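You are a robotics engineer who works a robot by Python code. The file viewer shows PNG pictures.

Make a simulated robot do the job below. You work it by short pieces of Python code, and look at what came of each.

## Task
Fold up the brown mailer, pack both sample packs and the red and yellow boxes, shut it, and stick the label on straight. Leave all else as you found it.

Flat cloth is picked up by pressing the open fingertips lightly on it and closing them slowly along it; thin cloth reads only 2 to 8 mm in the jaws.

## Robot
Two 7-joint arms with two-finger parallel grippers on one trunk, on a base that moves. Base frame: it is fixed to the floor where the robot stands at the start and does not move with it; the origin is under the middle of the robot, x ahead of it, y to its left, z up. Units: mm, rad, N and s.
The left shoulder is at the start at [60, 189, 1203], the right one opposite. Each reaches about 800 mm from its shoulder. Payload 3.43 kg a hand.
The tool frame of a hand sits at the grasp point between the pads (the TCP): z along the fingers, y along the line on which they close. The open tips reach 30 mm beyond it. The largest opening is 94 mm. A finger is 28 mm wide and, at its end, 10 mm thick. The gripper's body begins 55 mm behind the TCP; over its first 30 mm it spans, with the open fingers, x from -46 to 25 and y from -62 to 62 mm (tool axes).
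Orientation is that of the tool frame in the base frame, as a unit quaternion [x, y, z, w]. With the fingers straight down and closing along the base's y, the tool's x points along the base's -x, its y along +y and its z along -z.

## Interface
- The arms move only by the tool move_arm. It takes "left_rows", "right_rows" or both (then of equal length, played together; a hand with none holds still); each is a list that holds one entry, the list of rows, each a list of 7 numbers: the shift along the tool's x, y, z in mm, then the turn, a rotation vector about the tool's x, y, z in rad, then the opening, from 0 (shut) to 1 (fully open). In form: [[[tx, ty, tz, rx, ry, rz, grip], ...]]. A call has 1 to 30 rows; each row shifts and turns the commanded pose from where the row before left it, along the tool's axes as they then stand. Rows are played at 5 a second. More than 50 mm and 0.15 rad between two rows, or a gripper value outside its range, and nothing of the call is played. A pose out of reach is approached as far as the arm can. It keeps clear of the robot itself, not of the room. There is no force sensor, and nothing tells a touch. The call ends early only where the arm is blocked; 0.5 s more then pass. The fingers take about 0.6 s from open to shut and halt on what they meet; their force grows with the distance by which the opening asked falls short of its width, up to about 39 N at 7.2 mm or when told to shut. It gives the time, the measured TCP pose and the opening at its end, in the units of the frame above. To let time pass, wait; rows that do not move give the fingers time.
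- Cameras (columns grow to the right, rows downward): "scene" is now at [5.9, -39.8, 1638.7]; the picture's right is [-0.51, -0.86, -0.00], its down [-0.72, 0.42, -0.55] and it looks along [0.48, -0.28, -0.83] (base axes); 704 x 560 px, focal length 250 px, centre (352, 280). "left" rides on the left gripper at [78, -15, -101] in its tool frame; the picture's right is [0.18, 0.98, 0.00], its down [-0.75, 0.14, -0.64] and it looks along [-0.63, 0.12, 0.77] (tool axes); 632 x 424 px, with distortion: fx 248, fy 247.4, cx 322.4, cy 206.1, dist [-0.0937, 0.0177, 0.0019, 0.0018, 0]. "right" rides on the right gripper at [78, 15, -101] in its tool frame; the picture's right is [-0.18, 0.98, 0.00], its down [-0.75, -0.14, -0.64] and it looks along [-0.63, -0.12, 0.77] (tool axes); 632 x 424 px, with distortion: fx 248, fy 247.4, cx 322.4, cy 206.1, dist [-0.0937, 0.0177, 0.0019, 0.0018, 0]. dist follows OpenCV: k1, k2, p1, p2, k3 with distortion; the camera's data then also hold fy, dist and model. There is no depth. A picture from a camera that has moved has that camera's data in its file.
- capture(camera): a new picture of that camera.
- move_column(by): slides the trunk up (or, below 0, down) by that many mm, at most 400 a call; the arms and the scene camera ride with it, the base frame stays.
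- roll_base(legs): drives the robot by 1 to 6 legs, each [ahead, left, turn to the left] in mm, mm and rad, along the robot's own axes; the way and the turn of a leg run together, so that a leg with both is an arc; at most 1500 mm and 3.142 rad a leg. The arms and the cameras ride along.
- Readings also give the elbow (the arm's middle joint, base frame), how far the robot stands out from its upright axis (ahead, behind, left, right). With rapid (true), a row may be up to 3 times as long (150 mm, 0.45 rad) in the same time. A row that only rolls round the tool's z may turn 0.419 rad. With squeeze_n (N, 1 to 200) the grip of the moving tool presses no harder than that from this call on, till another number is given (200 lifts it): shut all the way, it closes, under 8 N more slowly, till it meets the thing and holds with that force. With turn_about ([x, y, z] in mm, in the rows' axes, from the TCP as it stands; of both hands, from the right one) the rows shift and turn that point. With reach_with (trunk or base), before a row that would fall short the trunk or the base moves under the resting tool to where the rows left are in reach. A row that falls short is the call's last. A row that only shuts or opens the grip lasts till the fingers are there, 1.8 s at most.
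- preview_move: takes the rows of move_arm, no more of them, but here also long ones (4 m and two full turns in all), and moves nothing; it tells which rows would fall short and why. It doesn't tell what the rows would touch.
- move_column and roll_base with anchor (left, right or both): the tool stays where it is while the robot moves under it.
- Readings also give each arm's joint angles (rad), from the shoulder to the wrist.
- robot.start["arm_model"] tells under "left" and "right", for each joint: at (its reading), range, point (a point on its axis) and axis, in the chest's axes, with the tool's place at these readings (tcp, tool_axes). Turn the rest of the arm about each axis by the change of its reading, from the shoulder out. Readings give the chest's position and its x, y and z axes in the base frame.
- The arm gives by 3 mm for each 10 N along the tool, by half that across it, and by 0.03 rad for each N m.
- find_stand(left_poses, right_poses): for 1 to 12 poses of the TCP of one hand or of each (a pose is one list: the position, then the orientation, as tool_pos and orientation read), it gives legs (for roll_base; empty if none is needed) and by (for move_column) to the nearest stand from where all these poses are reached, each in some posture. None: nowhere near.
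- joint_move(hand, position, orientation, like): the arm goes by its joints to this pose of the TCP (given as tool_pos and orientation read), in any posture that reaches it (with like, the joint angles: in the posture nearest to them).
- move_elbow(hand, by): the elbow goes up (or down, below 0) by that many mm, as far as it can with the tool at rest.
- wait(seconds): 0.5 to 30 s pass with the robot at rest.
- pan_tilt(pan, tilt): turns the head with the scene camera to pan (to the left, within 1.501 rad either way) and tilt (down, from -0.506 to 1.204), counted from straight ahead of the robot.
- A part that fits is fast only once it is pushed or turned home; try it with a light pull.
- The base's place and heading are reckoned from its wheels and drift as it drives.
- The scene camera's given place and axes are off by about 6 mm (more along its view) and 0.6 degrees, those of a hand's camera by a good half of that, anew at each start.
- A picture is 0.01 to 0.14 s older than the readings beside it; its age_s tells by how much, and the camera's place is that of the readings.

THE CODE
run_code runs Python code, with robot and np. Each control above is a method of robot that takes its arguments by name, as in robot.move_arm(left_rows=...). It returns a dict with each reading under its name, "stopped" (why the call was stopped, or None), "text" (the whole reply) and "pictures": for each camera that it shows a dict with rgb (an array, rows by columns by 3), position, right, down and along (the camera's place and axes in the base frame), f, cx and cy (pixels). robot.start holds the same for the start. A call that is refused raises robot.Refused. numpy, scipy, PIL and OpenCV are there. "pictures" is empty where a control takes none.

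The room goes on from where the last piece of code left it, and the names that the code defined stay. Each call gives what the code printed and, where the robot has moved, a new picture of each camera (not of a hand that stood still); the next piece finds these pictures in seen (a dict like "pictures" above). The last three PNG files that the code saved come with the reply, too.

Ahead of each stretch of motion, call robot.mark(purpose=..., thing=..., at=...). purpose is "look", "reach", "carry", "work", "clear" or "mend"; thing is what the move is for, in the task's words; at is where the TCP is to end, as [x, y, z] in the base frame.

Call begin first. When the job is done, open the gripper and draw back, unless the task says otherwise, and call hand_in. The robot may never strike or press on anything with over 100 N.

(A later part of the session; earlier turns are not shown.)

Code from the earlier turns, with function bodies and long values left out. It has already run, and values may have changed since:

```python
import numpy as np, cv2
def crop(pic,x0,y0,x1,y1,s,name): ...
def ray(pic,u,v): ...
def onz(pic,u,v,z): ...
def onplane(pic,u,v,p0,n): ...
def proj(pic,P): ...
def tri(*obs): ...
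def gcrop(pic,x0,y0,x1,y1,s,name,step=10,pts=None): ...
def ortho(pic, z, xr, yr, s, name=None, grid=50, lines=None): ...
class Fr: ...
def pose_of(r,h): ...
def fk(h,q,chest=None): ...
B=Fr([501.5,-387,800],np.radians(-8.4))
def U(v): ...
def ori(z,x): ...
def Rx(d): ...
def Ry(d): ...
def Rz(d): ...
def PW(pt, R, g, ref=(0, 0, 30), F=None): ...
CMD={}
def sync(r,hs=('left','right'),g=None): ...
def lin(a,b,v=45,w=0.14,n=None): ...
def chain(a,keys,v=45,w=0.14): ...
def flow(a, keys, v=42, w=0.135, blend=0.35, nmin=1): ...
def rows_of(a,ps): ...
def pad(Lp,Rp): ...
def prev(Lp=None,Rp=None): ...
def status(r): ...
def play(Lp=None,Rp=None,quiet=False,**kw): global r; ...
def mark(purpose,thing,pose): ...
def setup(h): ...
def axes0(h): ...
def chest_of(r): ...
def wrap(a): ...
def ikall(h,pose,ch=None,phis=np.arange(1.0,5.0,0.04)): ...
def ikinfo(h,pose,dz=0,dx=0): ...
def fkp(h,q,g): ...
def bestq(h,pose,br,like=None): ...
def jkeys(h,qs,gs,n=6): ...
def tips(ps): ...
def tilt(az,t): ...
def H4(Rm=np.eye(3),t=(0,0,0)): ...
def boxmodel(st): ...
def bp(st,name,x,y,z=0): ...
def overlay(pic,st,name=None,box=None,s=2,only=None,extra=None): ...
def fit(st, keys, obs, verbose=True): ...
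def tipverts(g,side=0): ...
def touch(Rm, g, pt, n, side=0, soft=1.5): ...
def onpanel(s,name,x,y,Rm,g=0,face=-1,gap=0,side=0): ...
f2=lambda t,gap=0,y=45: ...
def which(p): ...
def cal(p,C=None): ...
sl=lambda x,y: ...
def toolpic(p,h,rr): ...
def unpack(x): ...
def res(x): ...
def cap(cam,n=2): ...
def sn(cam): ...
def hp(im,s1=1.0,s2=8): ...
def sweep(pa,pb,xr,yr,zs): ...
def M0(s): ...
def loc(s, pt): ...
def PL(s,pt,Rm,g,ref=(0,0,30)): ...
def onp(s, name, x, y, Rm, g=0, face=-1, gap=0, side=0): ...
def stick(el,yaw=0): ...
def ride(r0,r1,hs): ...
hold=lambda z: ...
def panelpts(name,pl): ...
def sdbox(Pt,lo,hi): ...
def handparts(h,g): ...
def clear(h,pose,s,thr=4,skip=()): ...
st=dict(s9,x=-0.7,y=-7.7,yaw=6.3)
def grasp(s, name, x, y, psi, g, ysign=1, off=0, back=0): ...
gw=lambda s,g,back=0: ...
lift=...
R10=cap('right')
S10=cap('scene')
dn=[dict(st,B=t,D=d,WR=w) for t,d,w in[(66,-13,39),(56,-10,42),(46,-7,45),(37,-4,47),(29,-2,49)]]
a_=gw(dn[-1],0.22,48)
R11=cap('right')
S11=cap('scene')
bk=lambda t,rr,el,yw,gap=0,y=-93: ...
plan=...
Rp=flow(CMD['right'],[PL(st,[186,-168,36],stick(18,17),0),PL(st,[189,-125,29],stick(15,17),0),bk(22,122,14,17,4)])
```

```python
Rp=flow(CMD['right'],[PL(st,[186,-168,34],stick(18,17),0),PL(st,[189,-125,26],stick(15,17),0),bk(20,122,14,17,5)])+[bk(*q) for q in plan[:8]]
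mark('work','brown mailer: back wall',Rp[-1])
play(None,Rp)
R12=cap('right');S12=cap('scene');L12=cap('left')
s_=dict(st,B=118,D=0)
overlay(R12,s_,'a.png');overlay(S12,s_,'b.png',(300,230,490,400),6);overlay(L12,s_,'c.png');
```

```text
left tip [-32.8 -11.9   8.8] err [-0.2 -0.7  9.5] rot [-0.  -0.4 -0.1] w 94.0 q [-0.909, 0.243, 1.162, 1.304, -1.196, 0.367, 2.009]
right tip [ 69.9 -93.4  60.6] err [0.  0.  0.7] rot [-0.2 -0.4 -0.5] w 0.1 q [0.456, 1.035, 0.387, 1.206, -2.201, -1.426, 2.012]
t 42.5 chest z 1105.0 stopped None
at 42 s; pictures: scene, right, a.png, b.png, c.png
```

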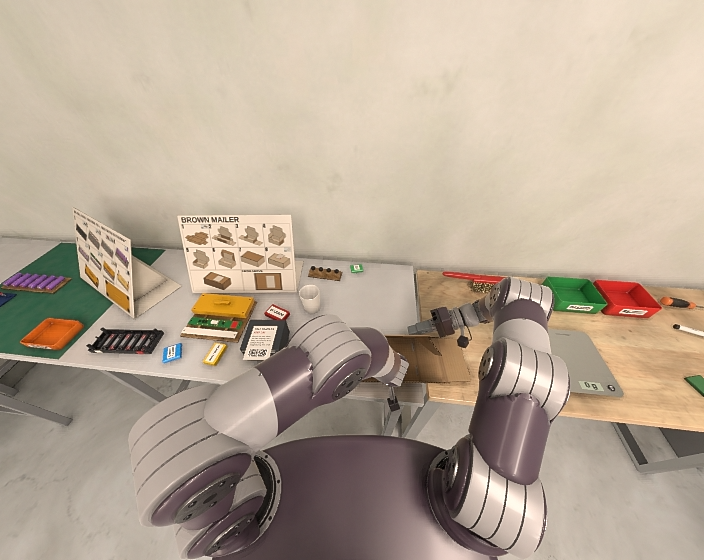

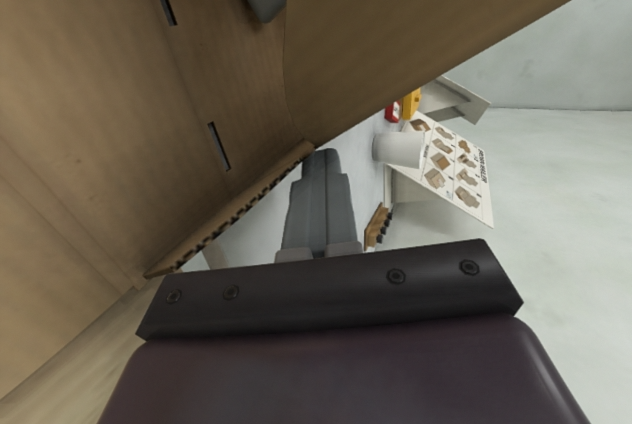

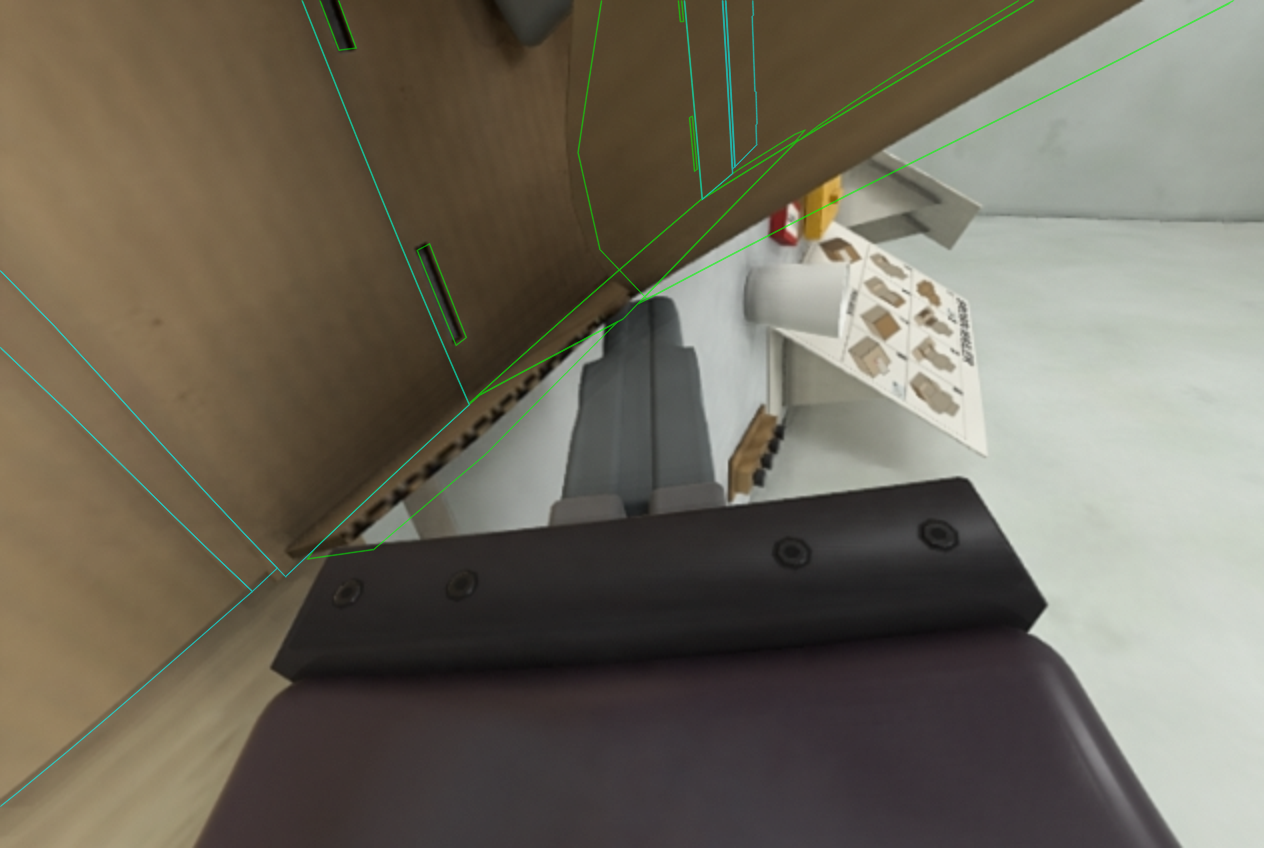

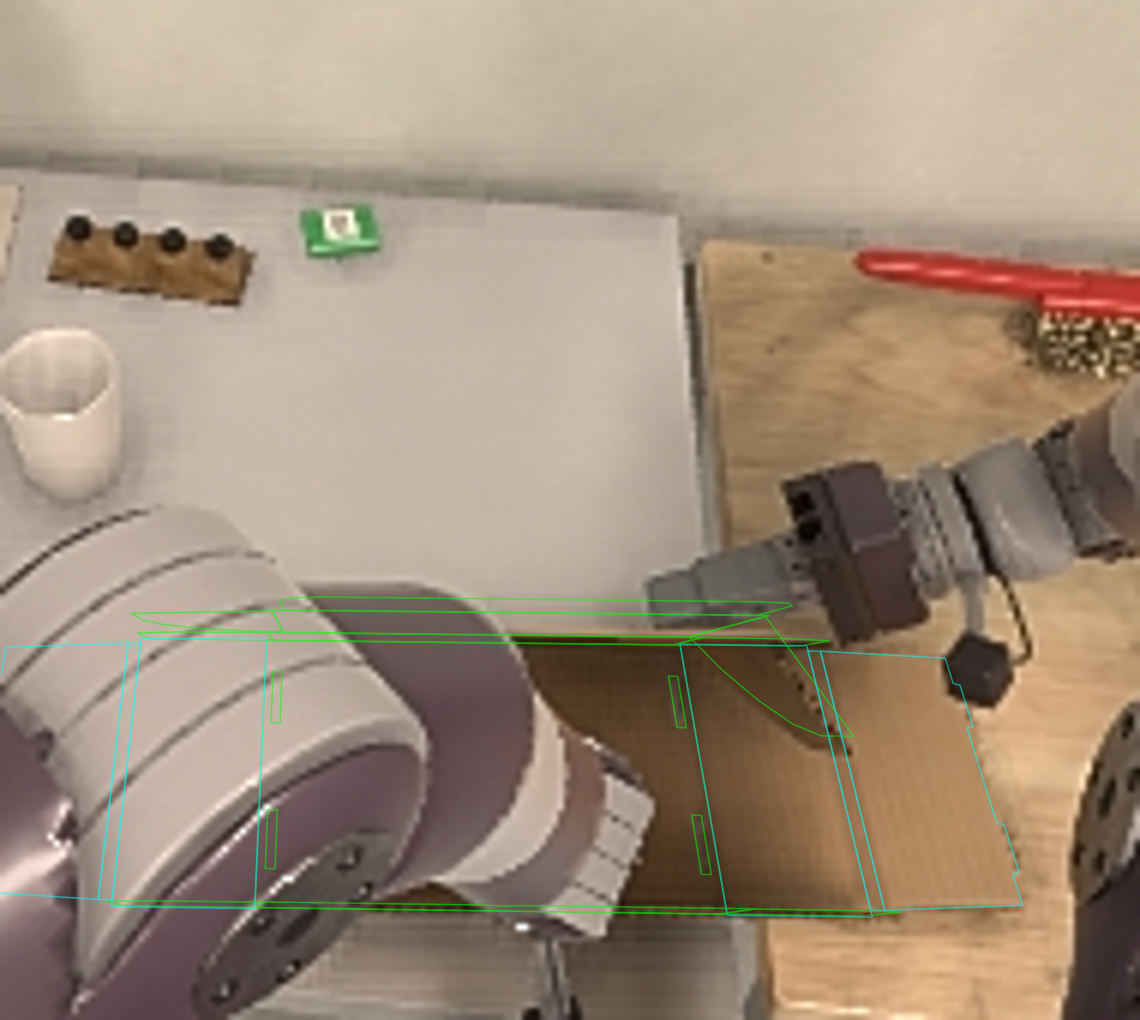

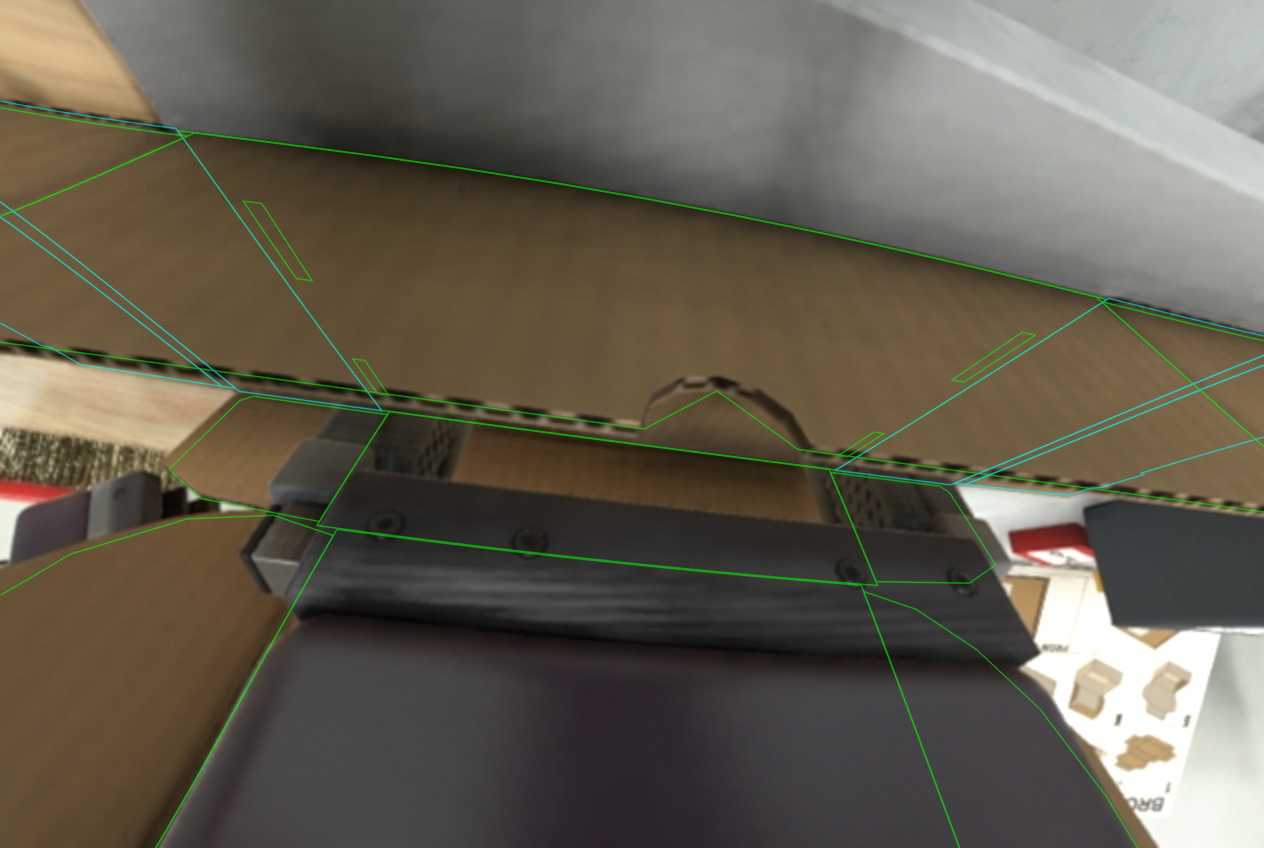

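```python
plan2=[(129,57,28,-3),(139,56,30,-3),(148,55,32,-3),(155,55,34,-3)]
for q in plan2+[(163,55,36,-3)]: print(q,[x for x in clear('right',bk(*q),dict(st,B=q[0],D=min(0,122-q[0])),8) if 'tip' not in x])
play(None,[bk(*q) for q in plan2])
R13=cap('right');S13=cap('scene');L13=cap('left')
s_=dict(st,B=156,D=-34)
overlay(R13,s_,'a.png');overlay(S13,s_,'b.png',(300,230,490,400),6);overlay(L13,s_,'c.png');
```

```text
(129, 57, 28, -3) ['BR/fin- 4', 'BR/body 8']
(139, 56, 30, -3) ['BR/fin- 6']
(148, 55, 32, -3) []
(155, 55, 34, -3) []
(163, 55, 36, -3) []
left tip [-33.5 -12.4   6.9] err [-0.9 -1.1  7.6] rot [-0.  -0.4 -0.7] w 94.1 q [-0.911, 0.239, 1.168, 1.306, -1.201, 0.361, 2.007]
right tip [ 45.3 -95.1  42.8] err [4.2 1.2 6.8] rot [ 0.9 -0.6 -0.9] w 0.1 q [0.452, 0.892, 0.471, 1.361, -2.222, -1.216, 1.951]
t 43.7 chest z 1106.8 stopped None
at 44 s; pictures: scene, right, a.png, b.png, c.png
```

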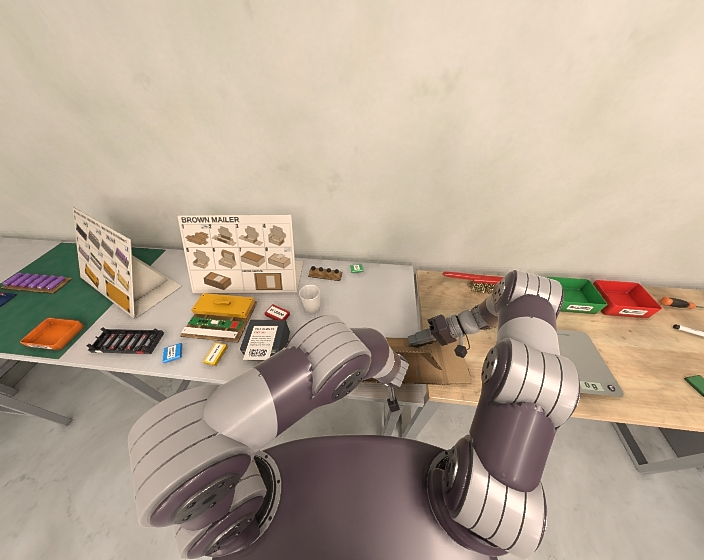

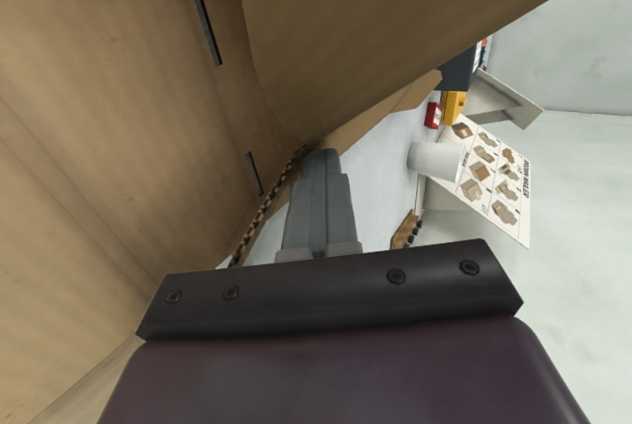

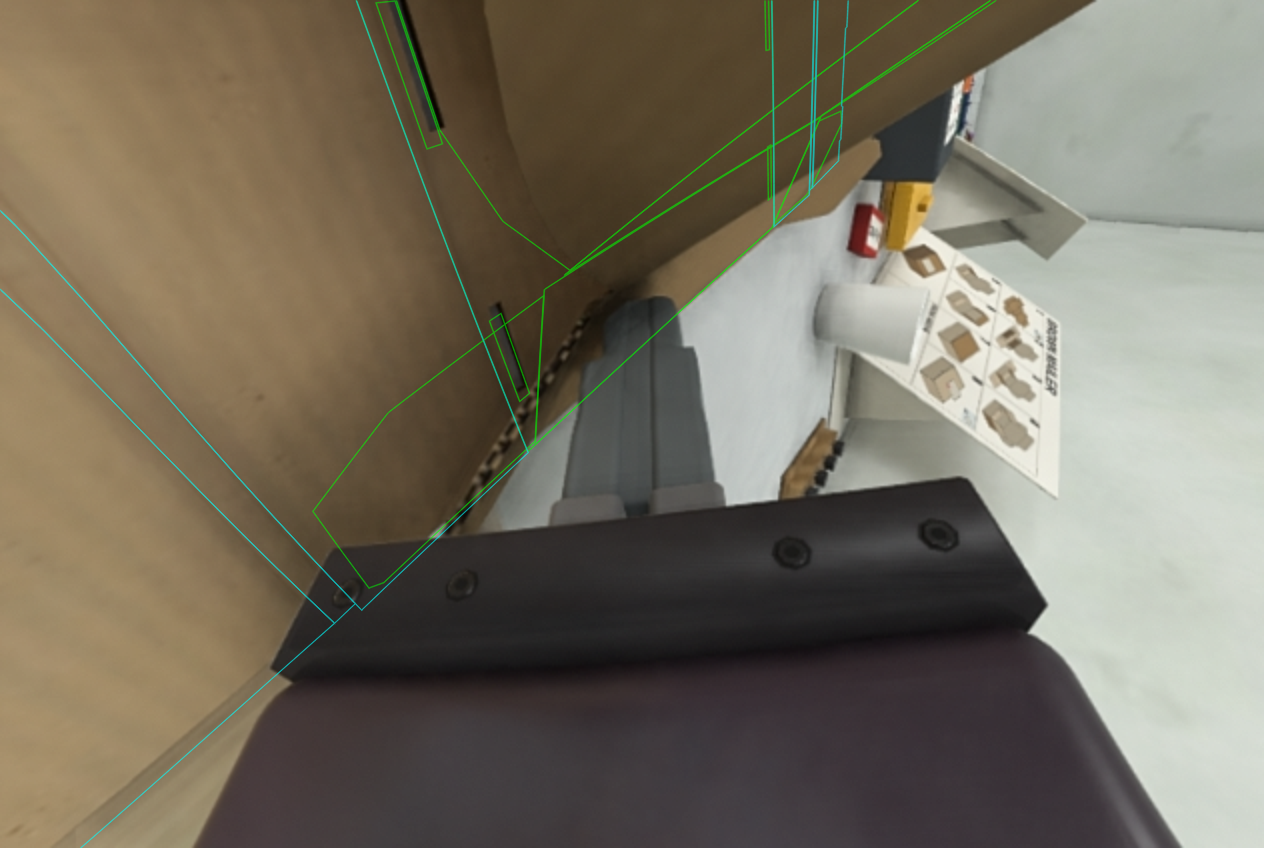

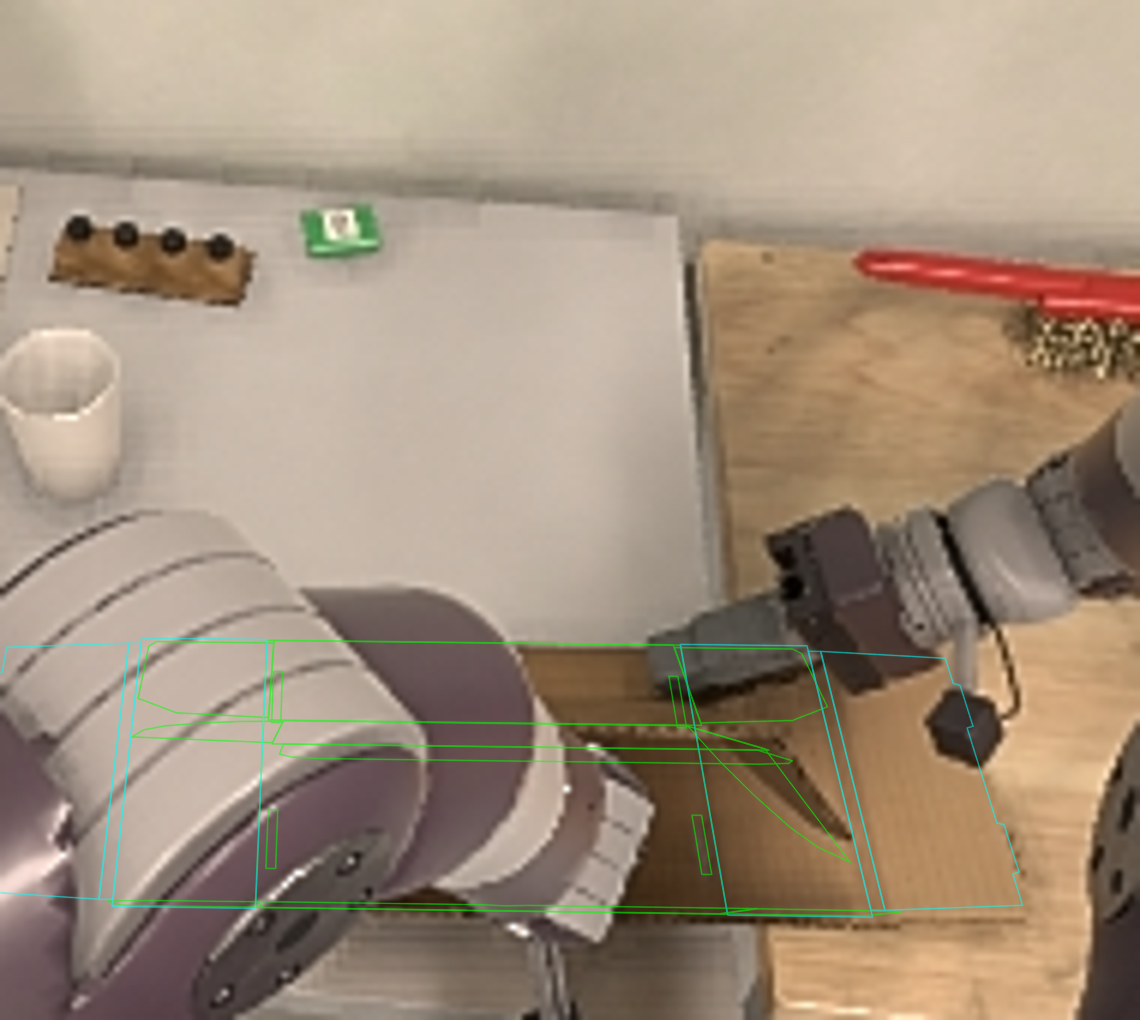

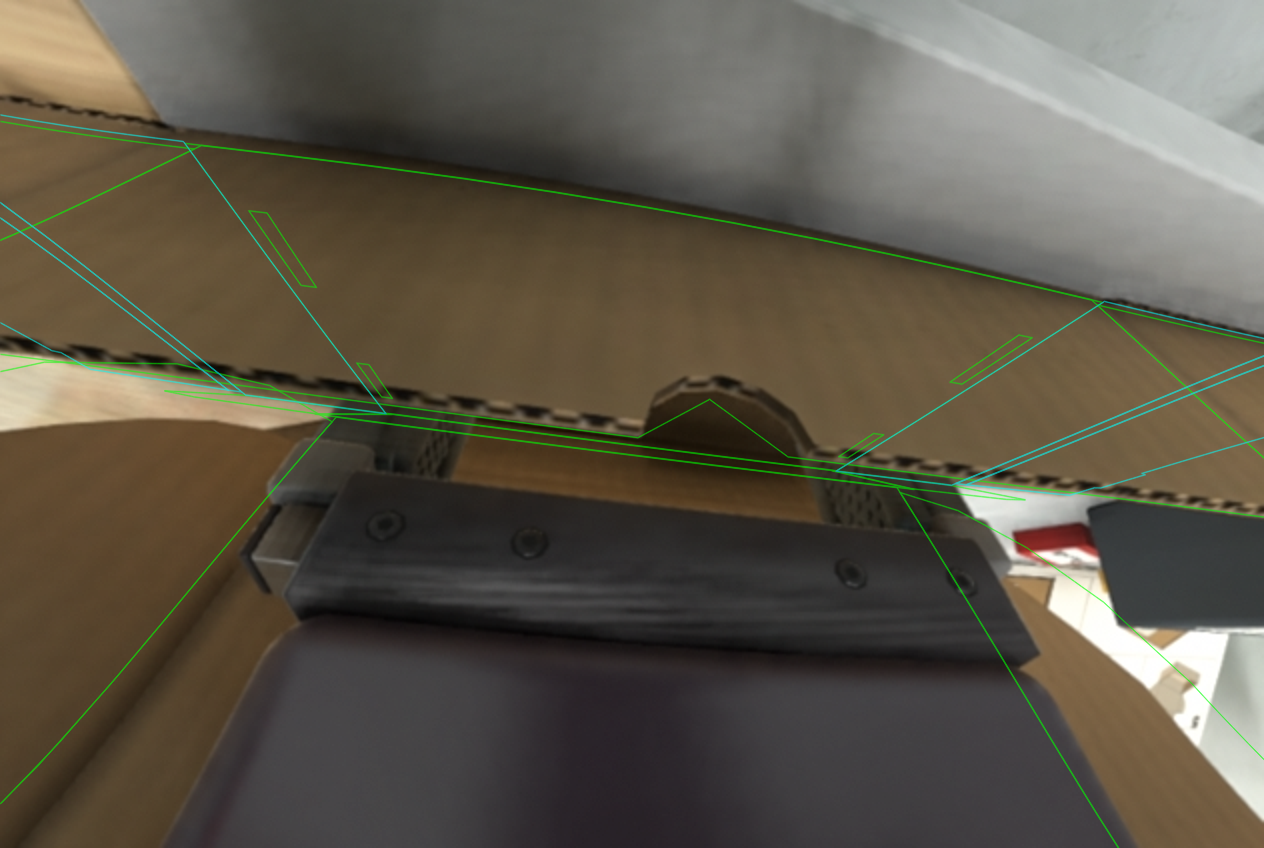

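```python
gcrop(R13,200,60,480,290,4.5,'a.png',10)
s13=fit(dict(st,B=146,D=-22),['x','y','yaw','B','D'],[(R13,*sl(25,-111),(247.5,152)),(R13,*sl(56.5,-111),(261,196)),(R13,*sl(-25,-111),(218.5,64.5)),(R13,'BL',(71,-55,0),(439,70)),(R13,'B',(72,-114,0),(303,147)),(S13,'T',(67,-84,0),(421,353)),(S13,'D',(152,-106,0),(427,353.5)),(L13,'F',(63,0,0),(356,191))])
overlay(R13,s13,'b.png');overlay(S13,s13,'c.png',(340,300,490,400),8);
```

```text
{'x': -5.5, 'y': -7.6, 'yaw': 6.2, 'B': 141.3, 'D': -17.7} res [-0.5 -0.4  0.9 -2.8 -2.1 -1.5 -9.6 -6.3 -5.   9.9  6.2  1.1  1.4 -2.2  5.1  1.7]
at 44 s; pictures: a.png, b.png, c.png
```

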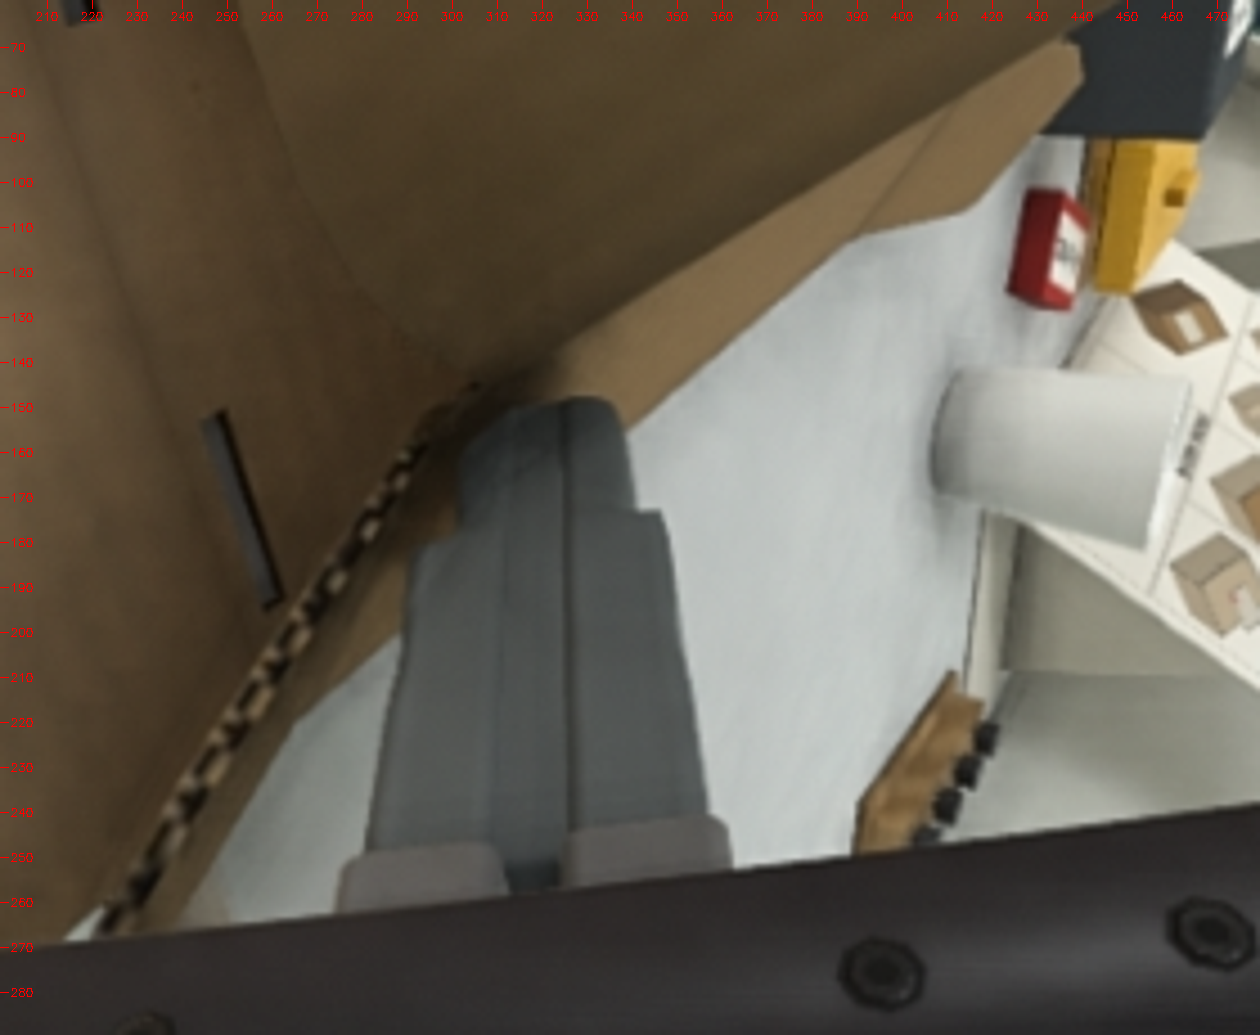

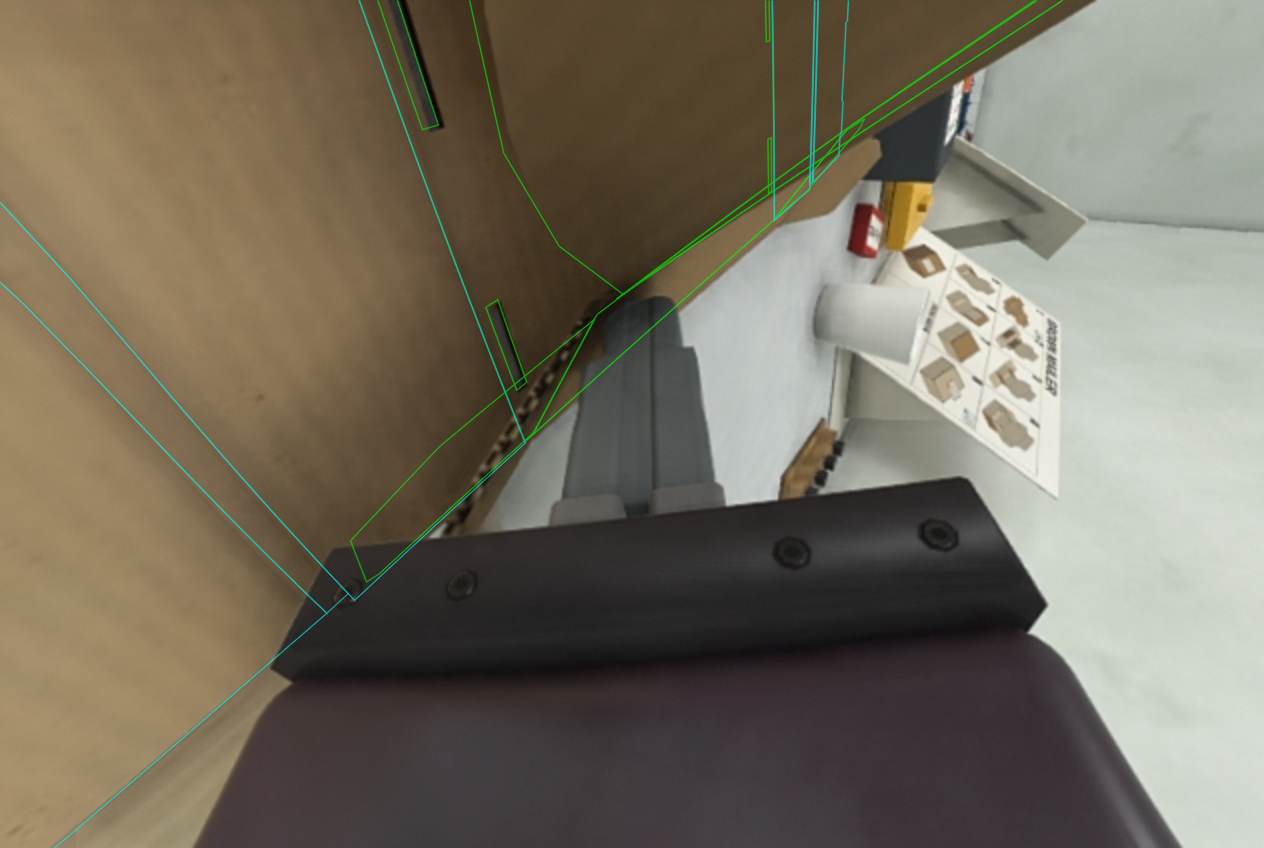

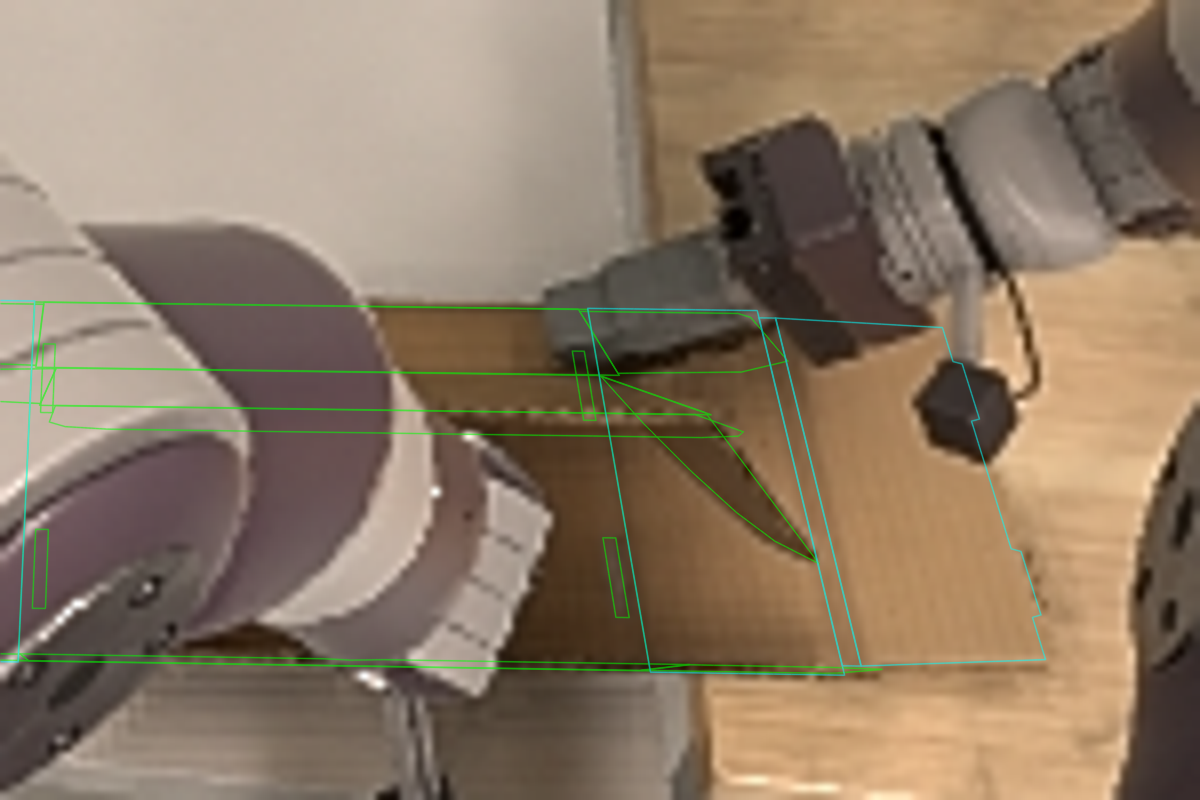

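```python
st.update(x=-4.0)
def shift(p,d): return (p[0]+B.R@np.array(d,float),p[1],p[2])
r1=bk(143,56,32,-3);l1=hold(-1)
Rp=[r1]+[shift(r1,np.array([-38,-4,0])*t) for t in(0.1,0.3,0.55,0.8,0.95,1)]
Lp=[l1]+[shift(l1,np.array([-36,-4,0])*t) for t in(0.1,0.3,0.55,0.8,0.95,1)]
prev(Lp,Rp)
mark('work','brown mailer: crease the back wall and draw the blank nearer',Rp[-1])
play(Lp,Rp)
r=robot.wait(seconds=4)
R14=cap('right');S14=cap('scene');L14=cap('left')
s_=dict(st,x=-42,y=-11.7,B=141,D=-18)
overlay(R14,s_,'a.png');overlay(S14,s_,'b.png',(300,270,490,420),6);overlay(L14,s_,'c.png');
```

```text
preview 7 rows: every row is in reach
left tip [-70.8 -16.3   8.2] err [ 1.7 -0.9  4.9] rot [-0.1 -0.6 -0.3] w 94.1 q [-1.004, 0.154, 1.241, 1.354, -1.236, 0.391, 2.15]
right tip [  7.8 -99.1  47.7] err [-0.1  0.7  2. ] rot [-0.1 -0.3 -0.4] w 0.1 q [0.492, 0.799, 0.552, 1.463, -2.234, -1.196, 1.869]
t 46.2 chest z 1107.3 stopped None
at 50 s; pictures: scene, right, left, a.png, b.png, c.png
```

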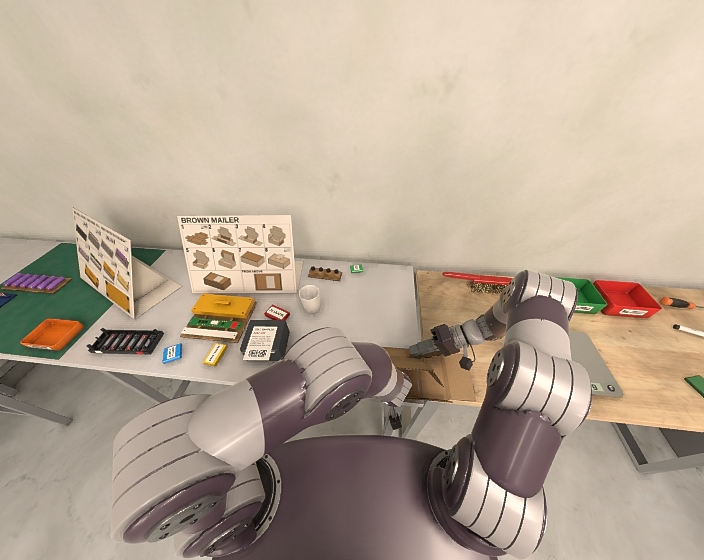

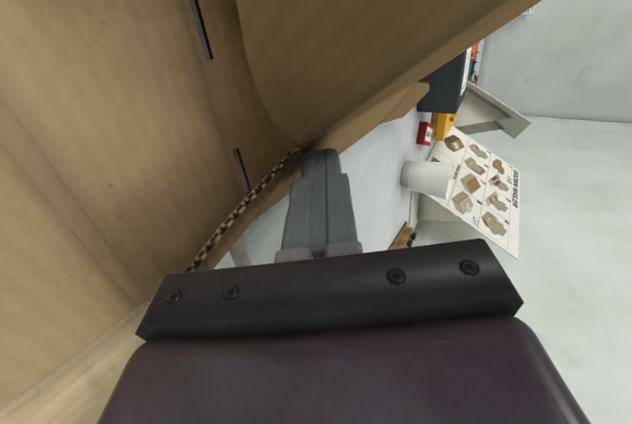

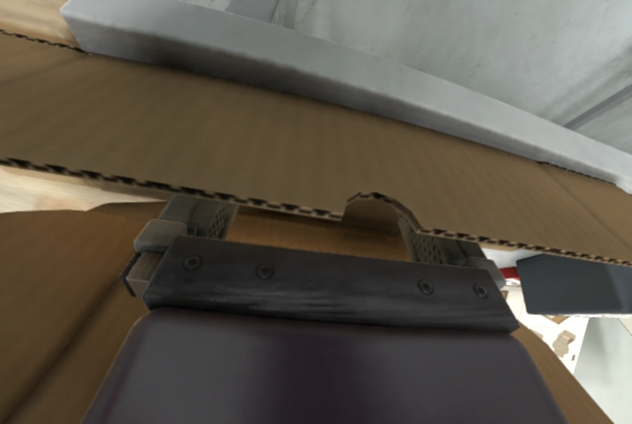

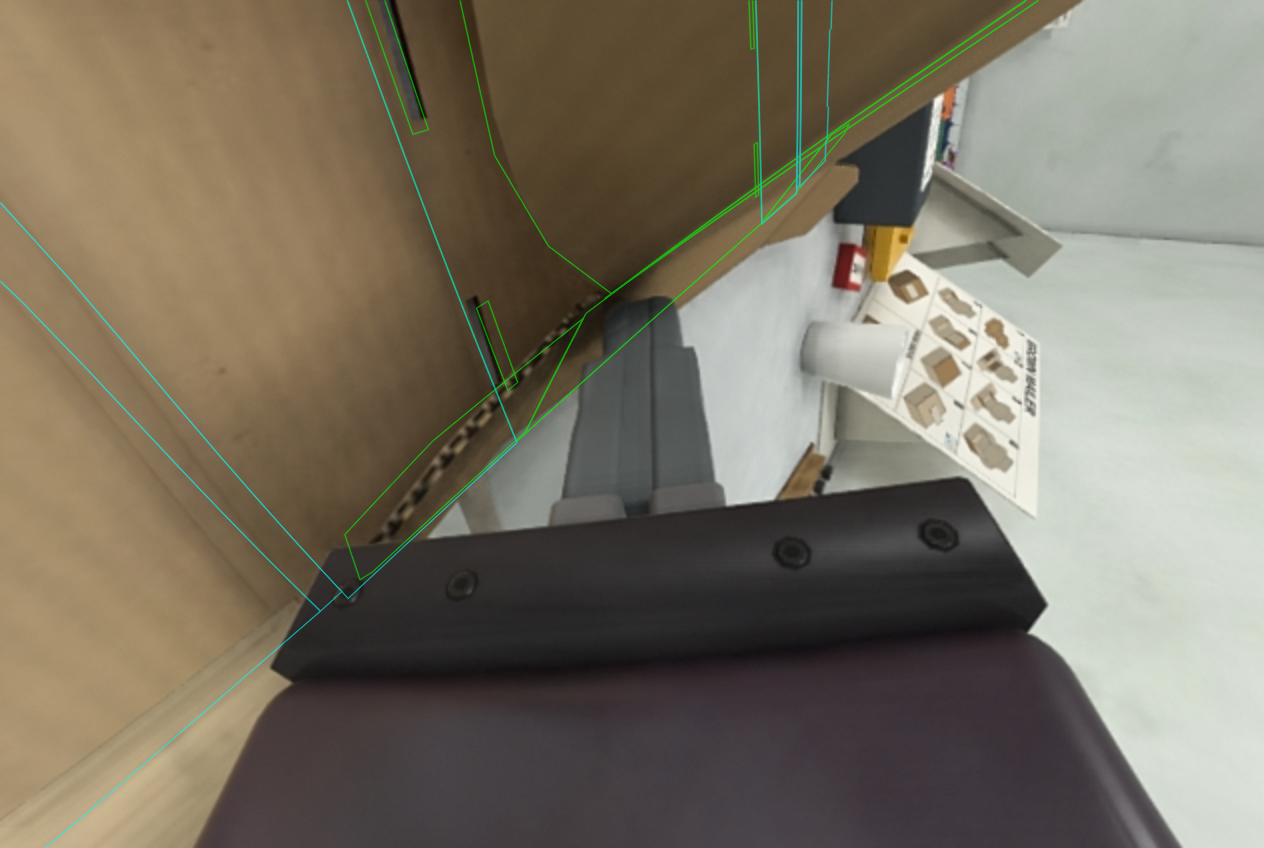

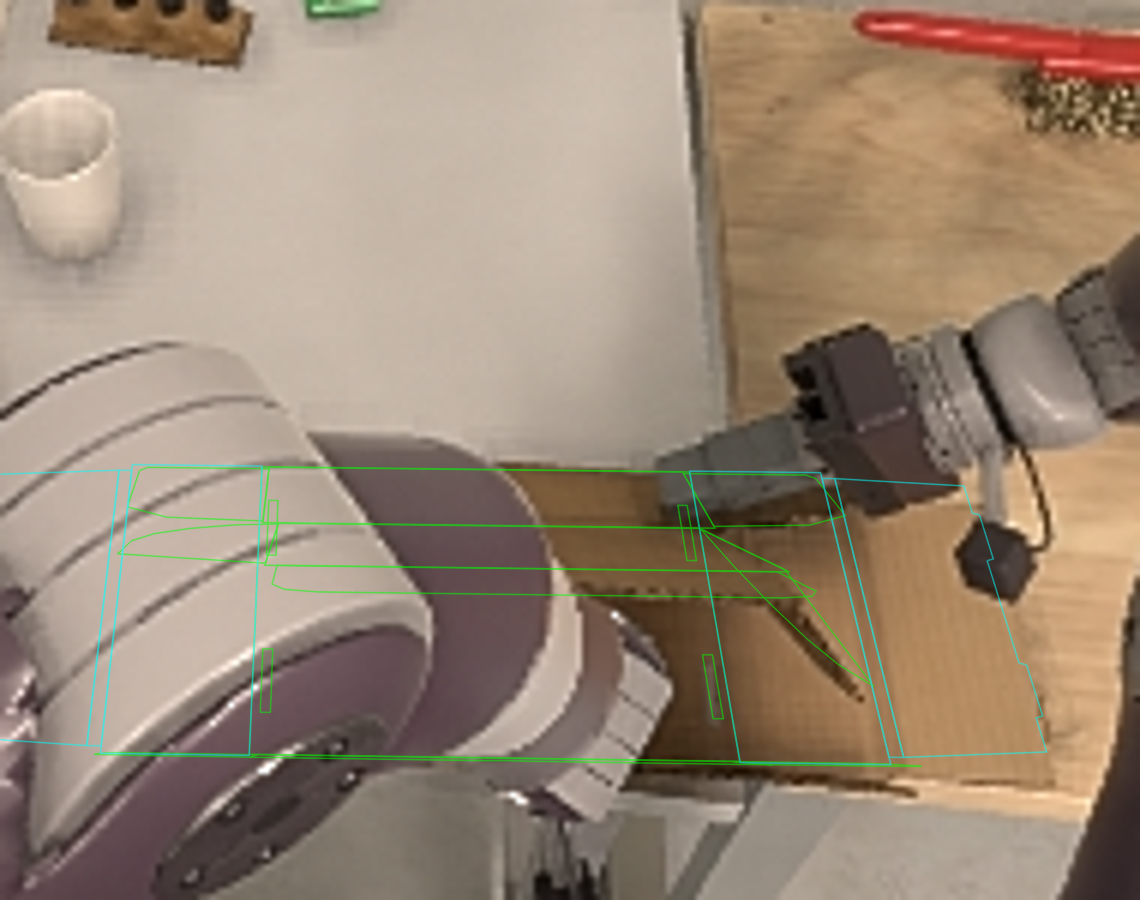

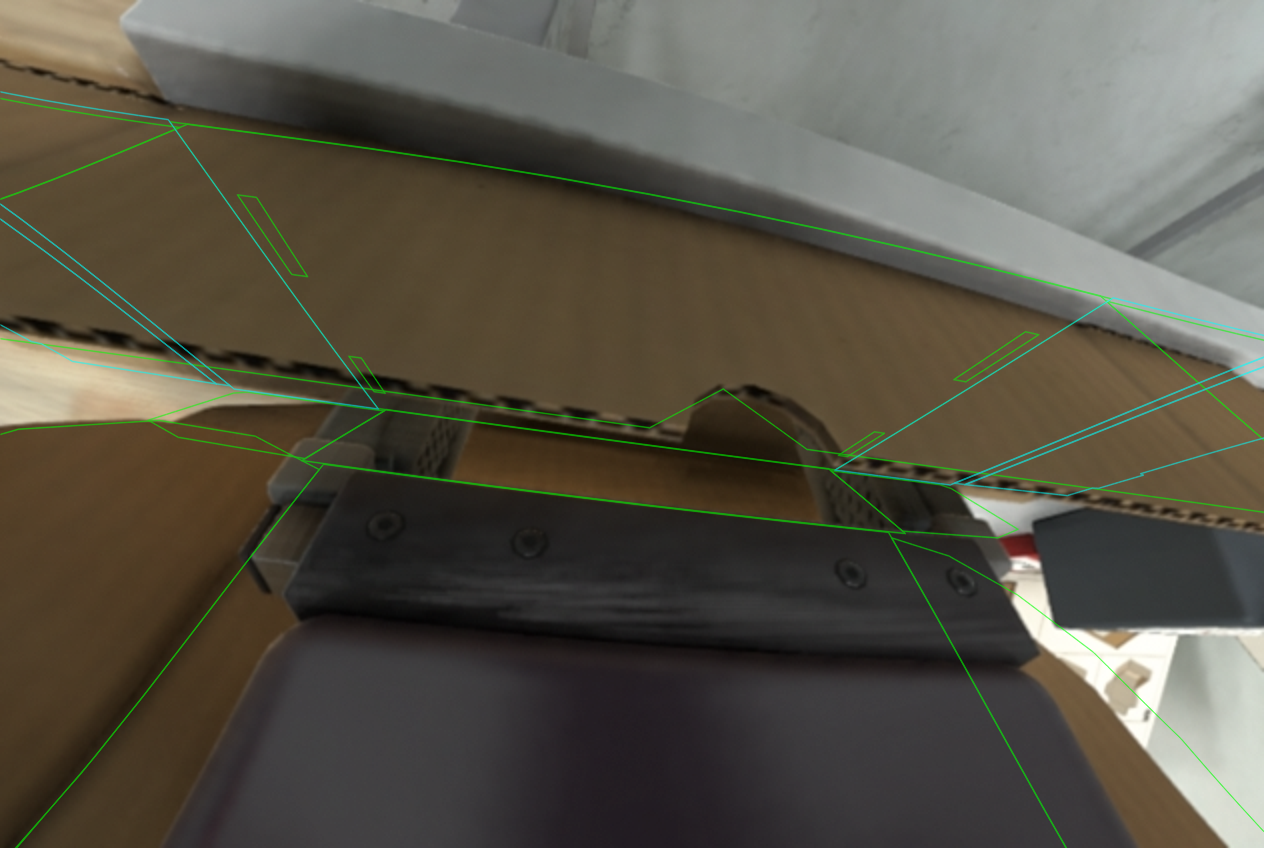

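```python
s14=fit(s_,['x','y','yaw','F'],[(R14,*sl(25,-111),(236.5,149)),(R14,*sl(-25,-111),(210.5,58.5)),(L14,'F',(63,0,0),(370,195)),(L14,'OL',(0,77,0),(541,162)),(L14,'OL',(72,77,0),(613,182)),(L14,'OR',(0,-77,0),(86,52)),(S14,'IR',(69.5,-70,1.5),(475,400.3))])
overlay(R14,s14,'a.png');overlay(L14,s14,'b.png');
```

```text
{'x': -37.3, 'y': -14.0, 'yaw': 2.4, 'F': 67.5} res [-1.   1.5 -2.5  0.9  2.4  1.2 -2.1 -0.3  3.3  3.3 -1.6  1.  -0.2 -0.8]
at 50 s; pictures: a.png, b.png
```

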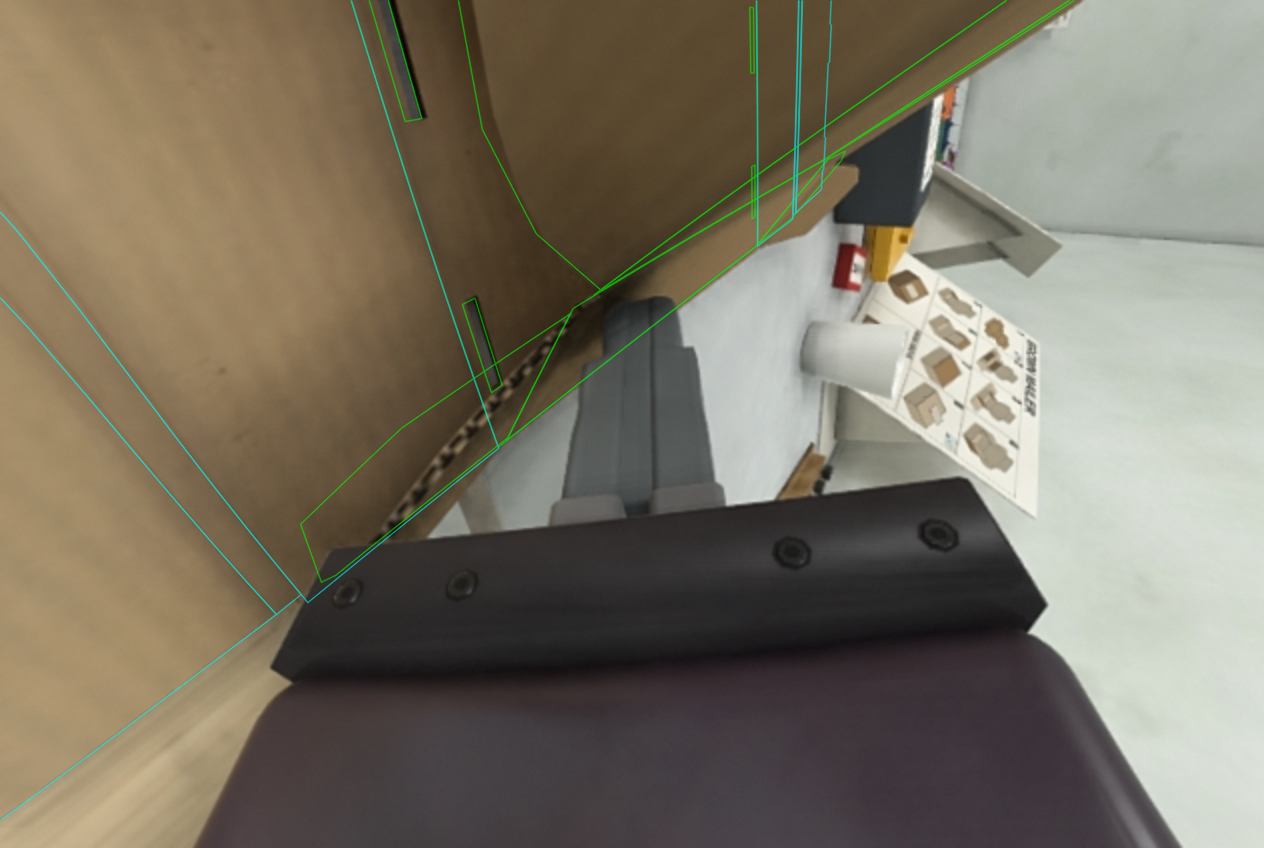

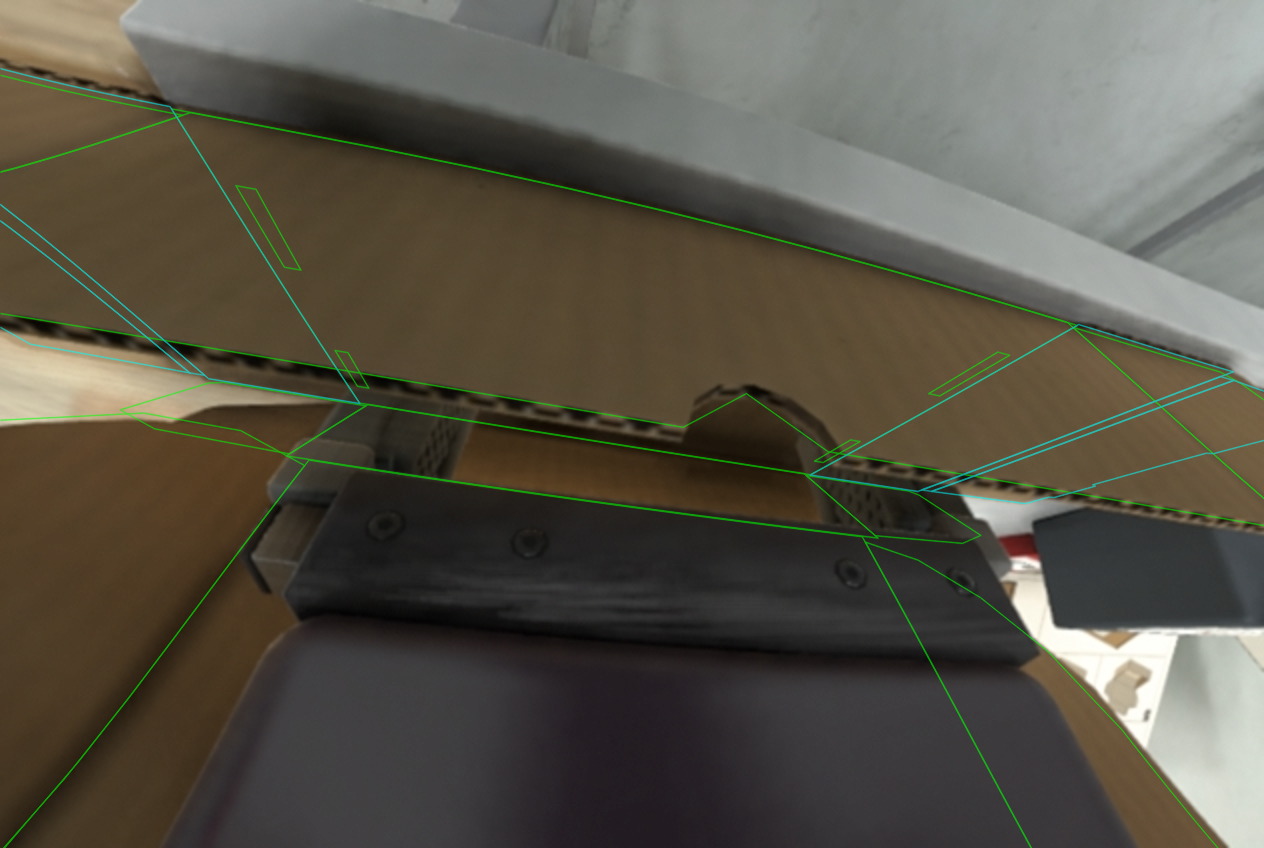

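```python
st.update(x=-37.3,y=-14.0,yaw=2.4,F=68,B=68,D=-3)
Rp=[bk(t,rr,el,yw,0,y) for t,rr,el,yw,y in[(132,56,30,-3,-93),(116,56,28,-3,-94),(99,55,26,-4,-96),(83,54,25,-5,-99),(68,52,25,-6,-104),(56,50,26,-6,-118)]]
Rp+=[onp(st,'BR',50,30,stick(30,-4),gap=16)]
for p_ in Rp[-3:]: print(clear('right',p_,st,5))
Lp=[shift(CMD['left'],[0,0,-3])]
prev(Lp,Rp)
mark('clear','brown mailer: back wall',Rp[-1])
play(Lp,Rp)
R15=cap('right');S15=cap('scene');L15=cap('left')
overlay(R15,st,'a.png');overlay(S15,st,'b.png',(300,240,490,420),6);
```

```text
['B/tip+ -2', 'B/tip- 2', 'BR/tip+ -3', 'BR/tip- 1', 'BR/fin+ -6', 'BR/fin- -3']
['BR/fin+ 2']
[]
preview 7 rows: every row is in reach
left tip [-71.1 -16.4   8.1] err [ 1.2 -1.1  7.7] rot [ 0.1 -0.8 -0.2] w 94.1 q [-1.005, 0.15, 1.25, 1.349, -1.241, 0.393, 2.155]
right tip [  83.3 -172.4   19.4] err [-1.5  0.6  1.1] rot [ 0.2  0.  -0.1] w 0.1 q [0.592, 1.194, 0.323, 1.023, -2.321, -1.428, 2.07]
t 52.0 chest z 1106.9 stopped None
at 52 s; pictures: scene, right, a.png, b.png
```

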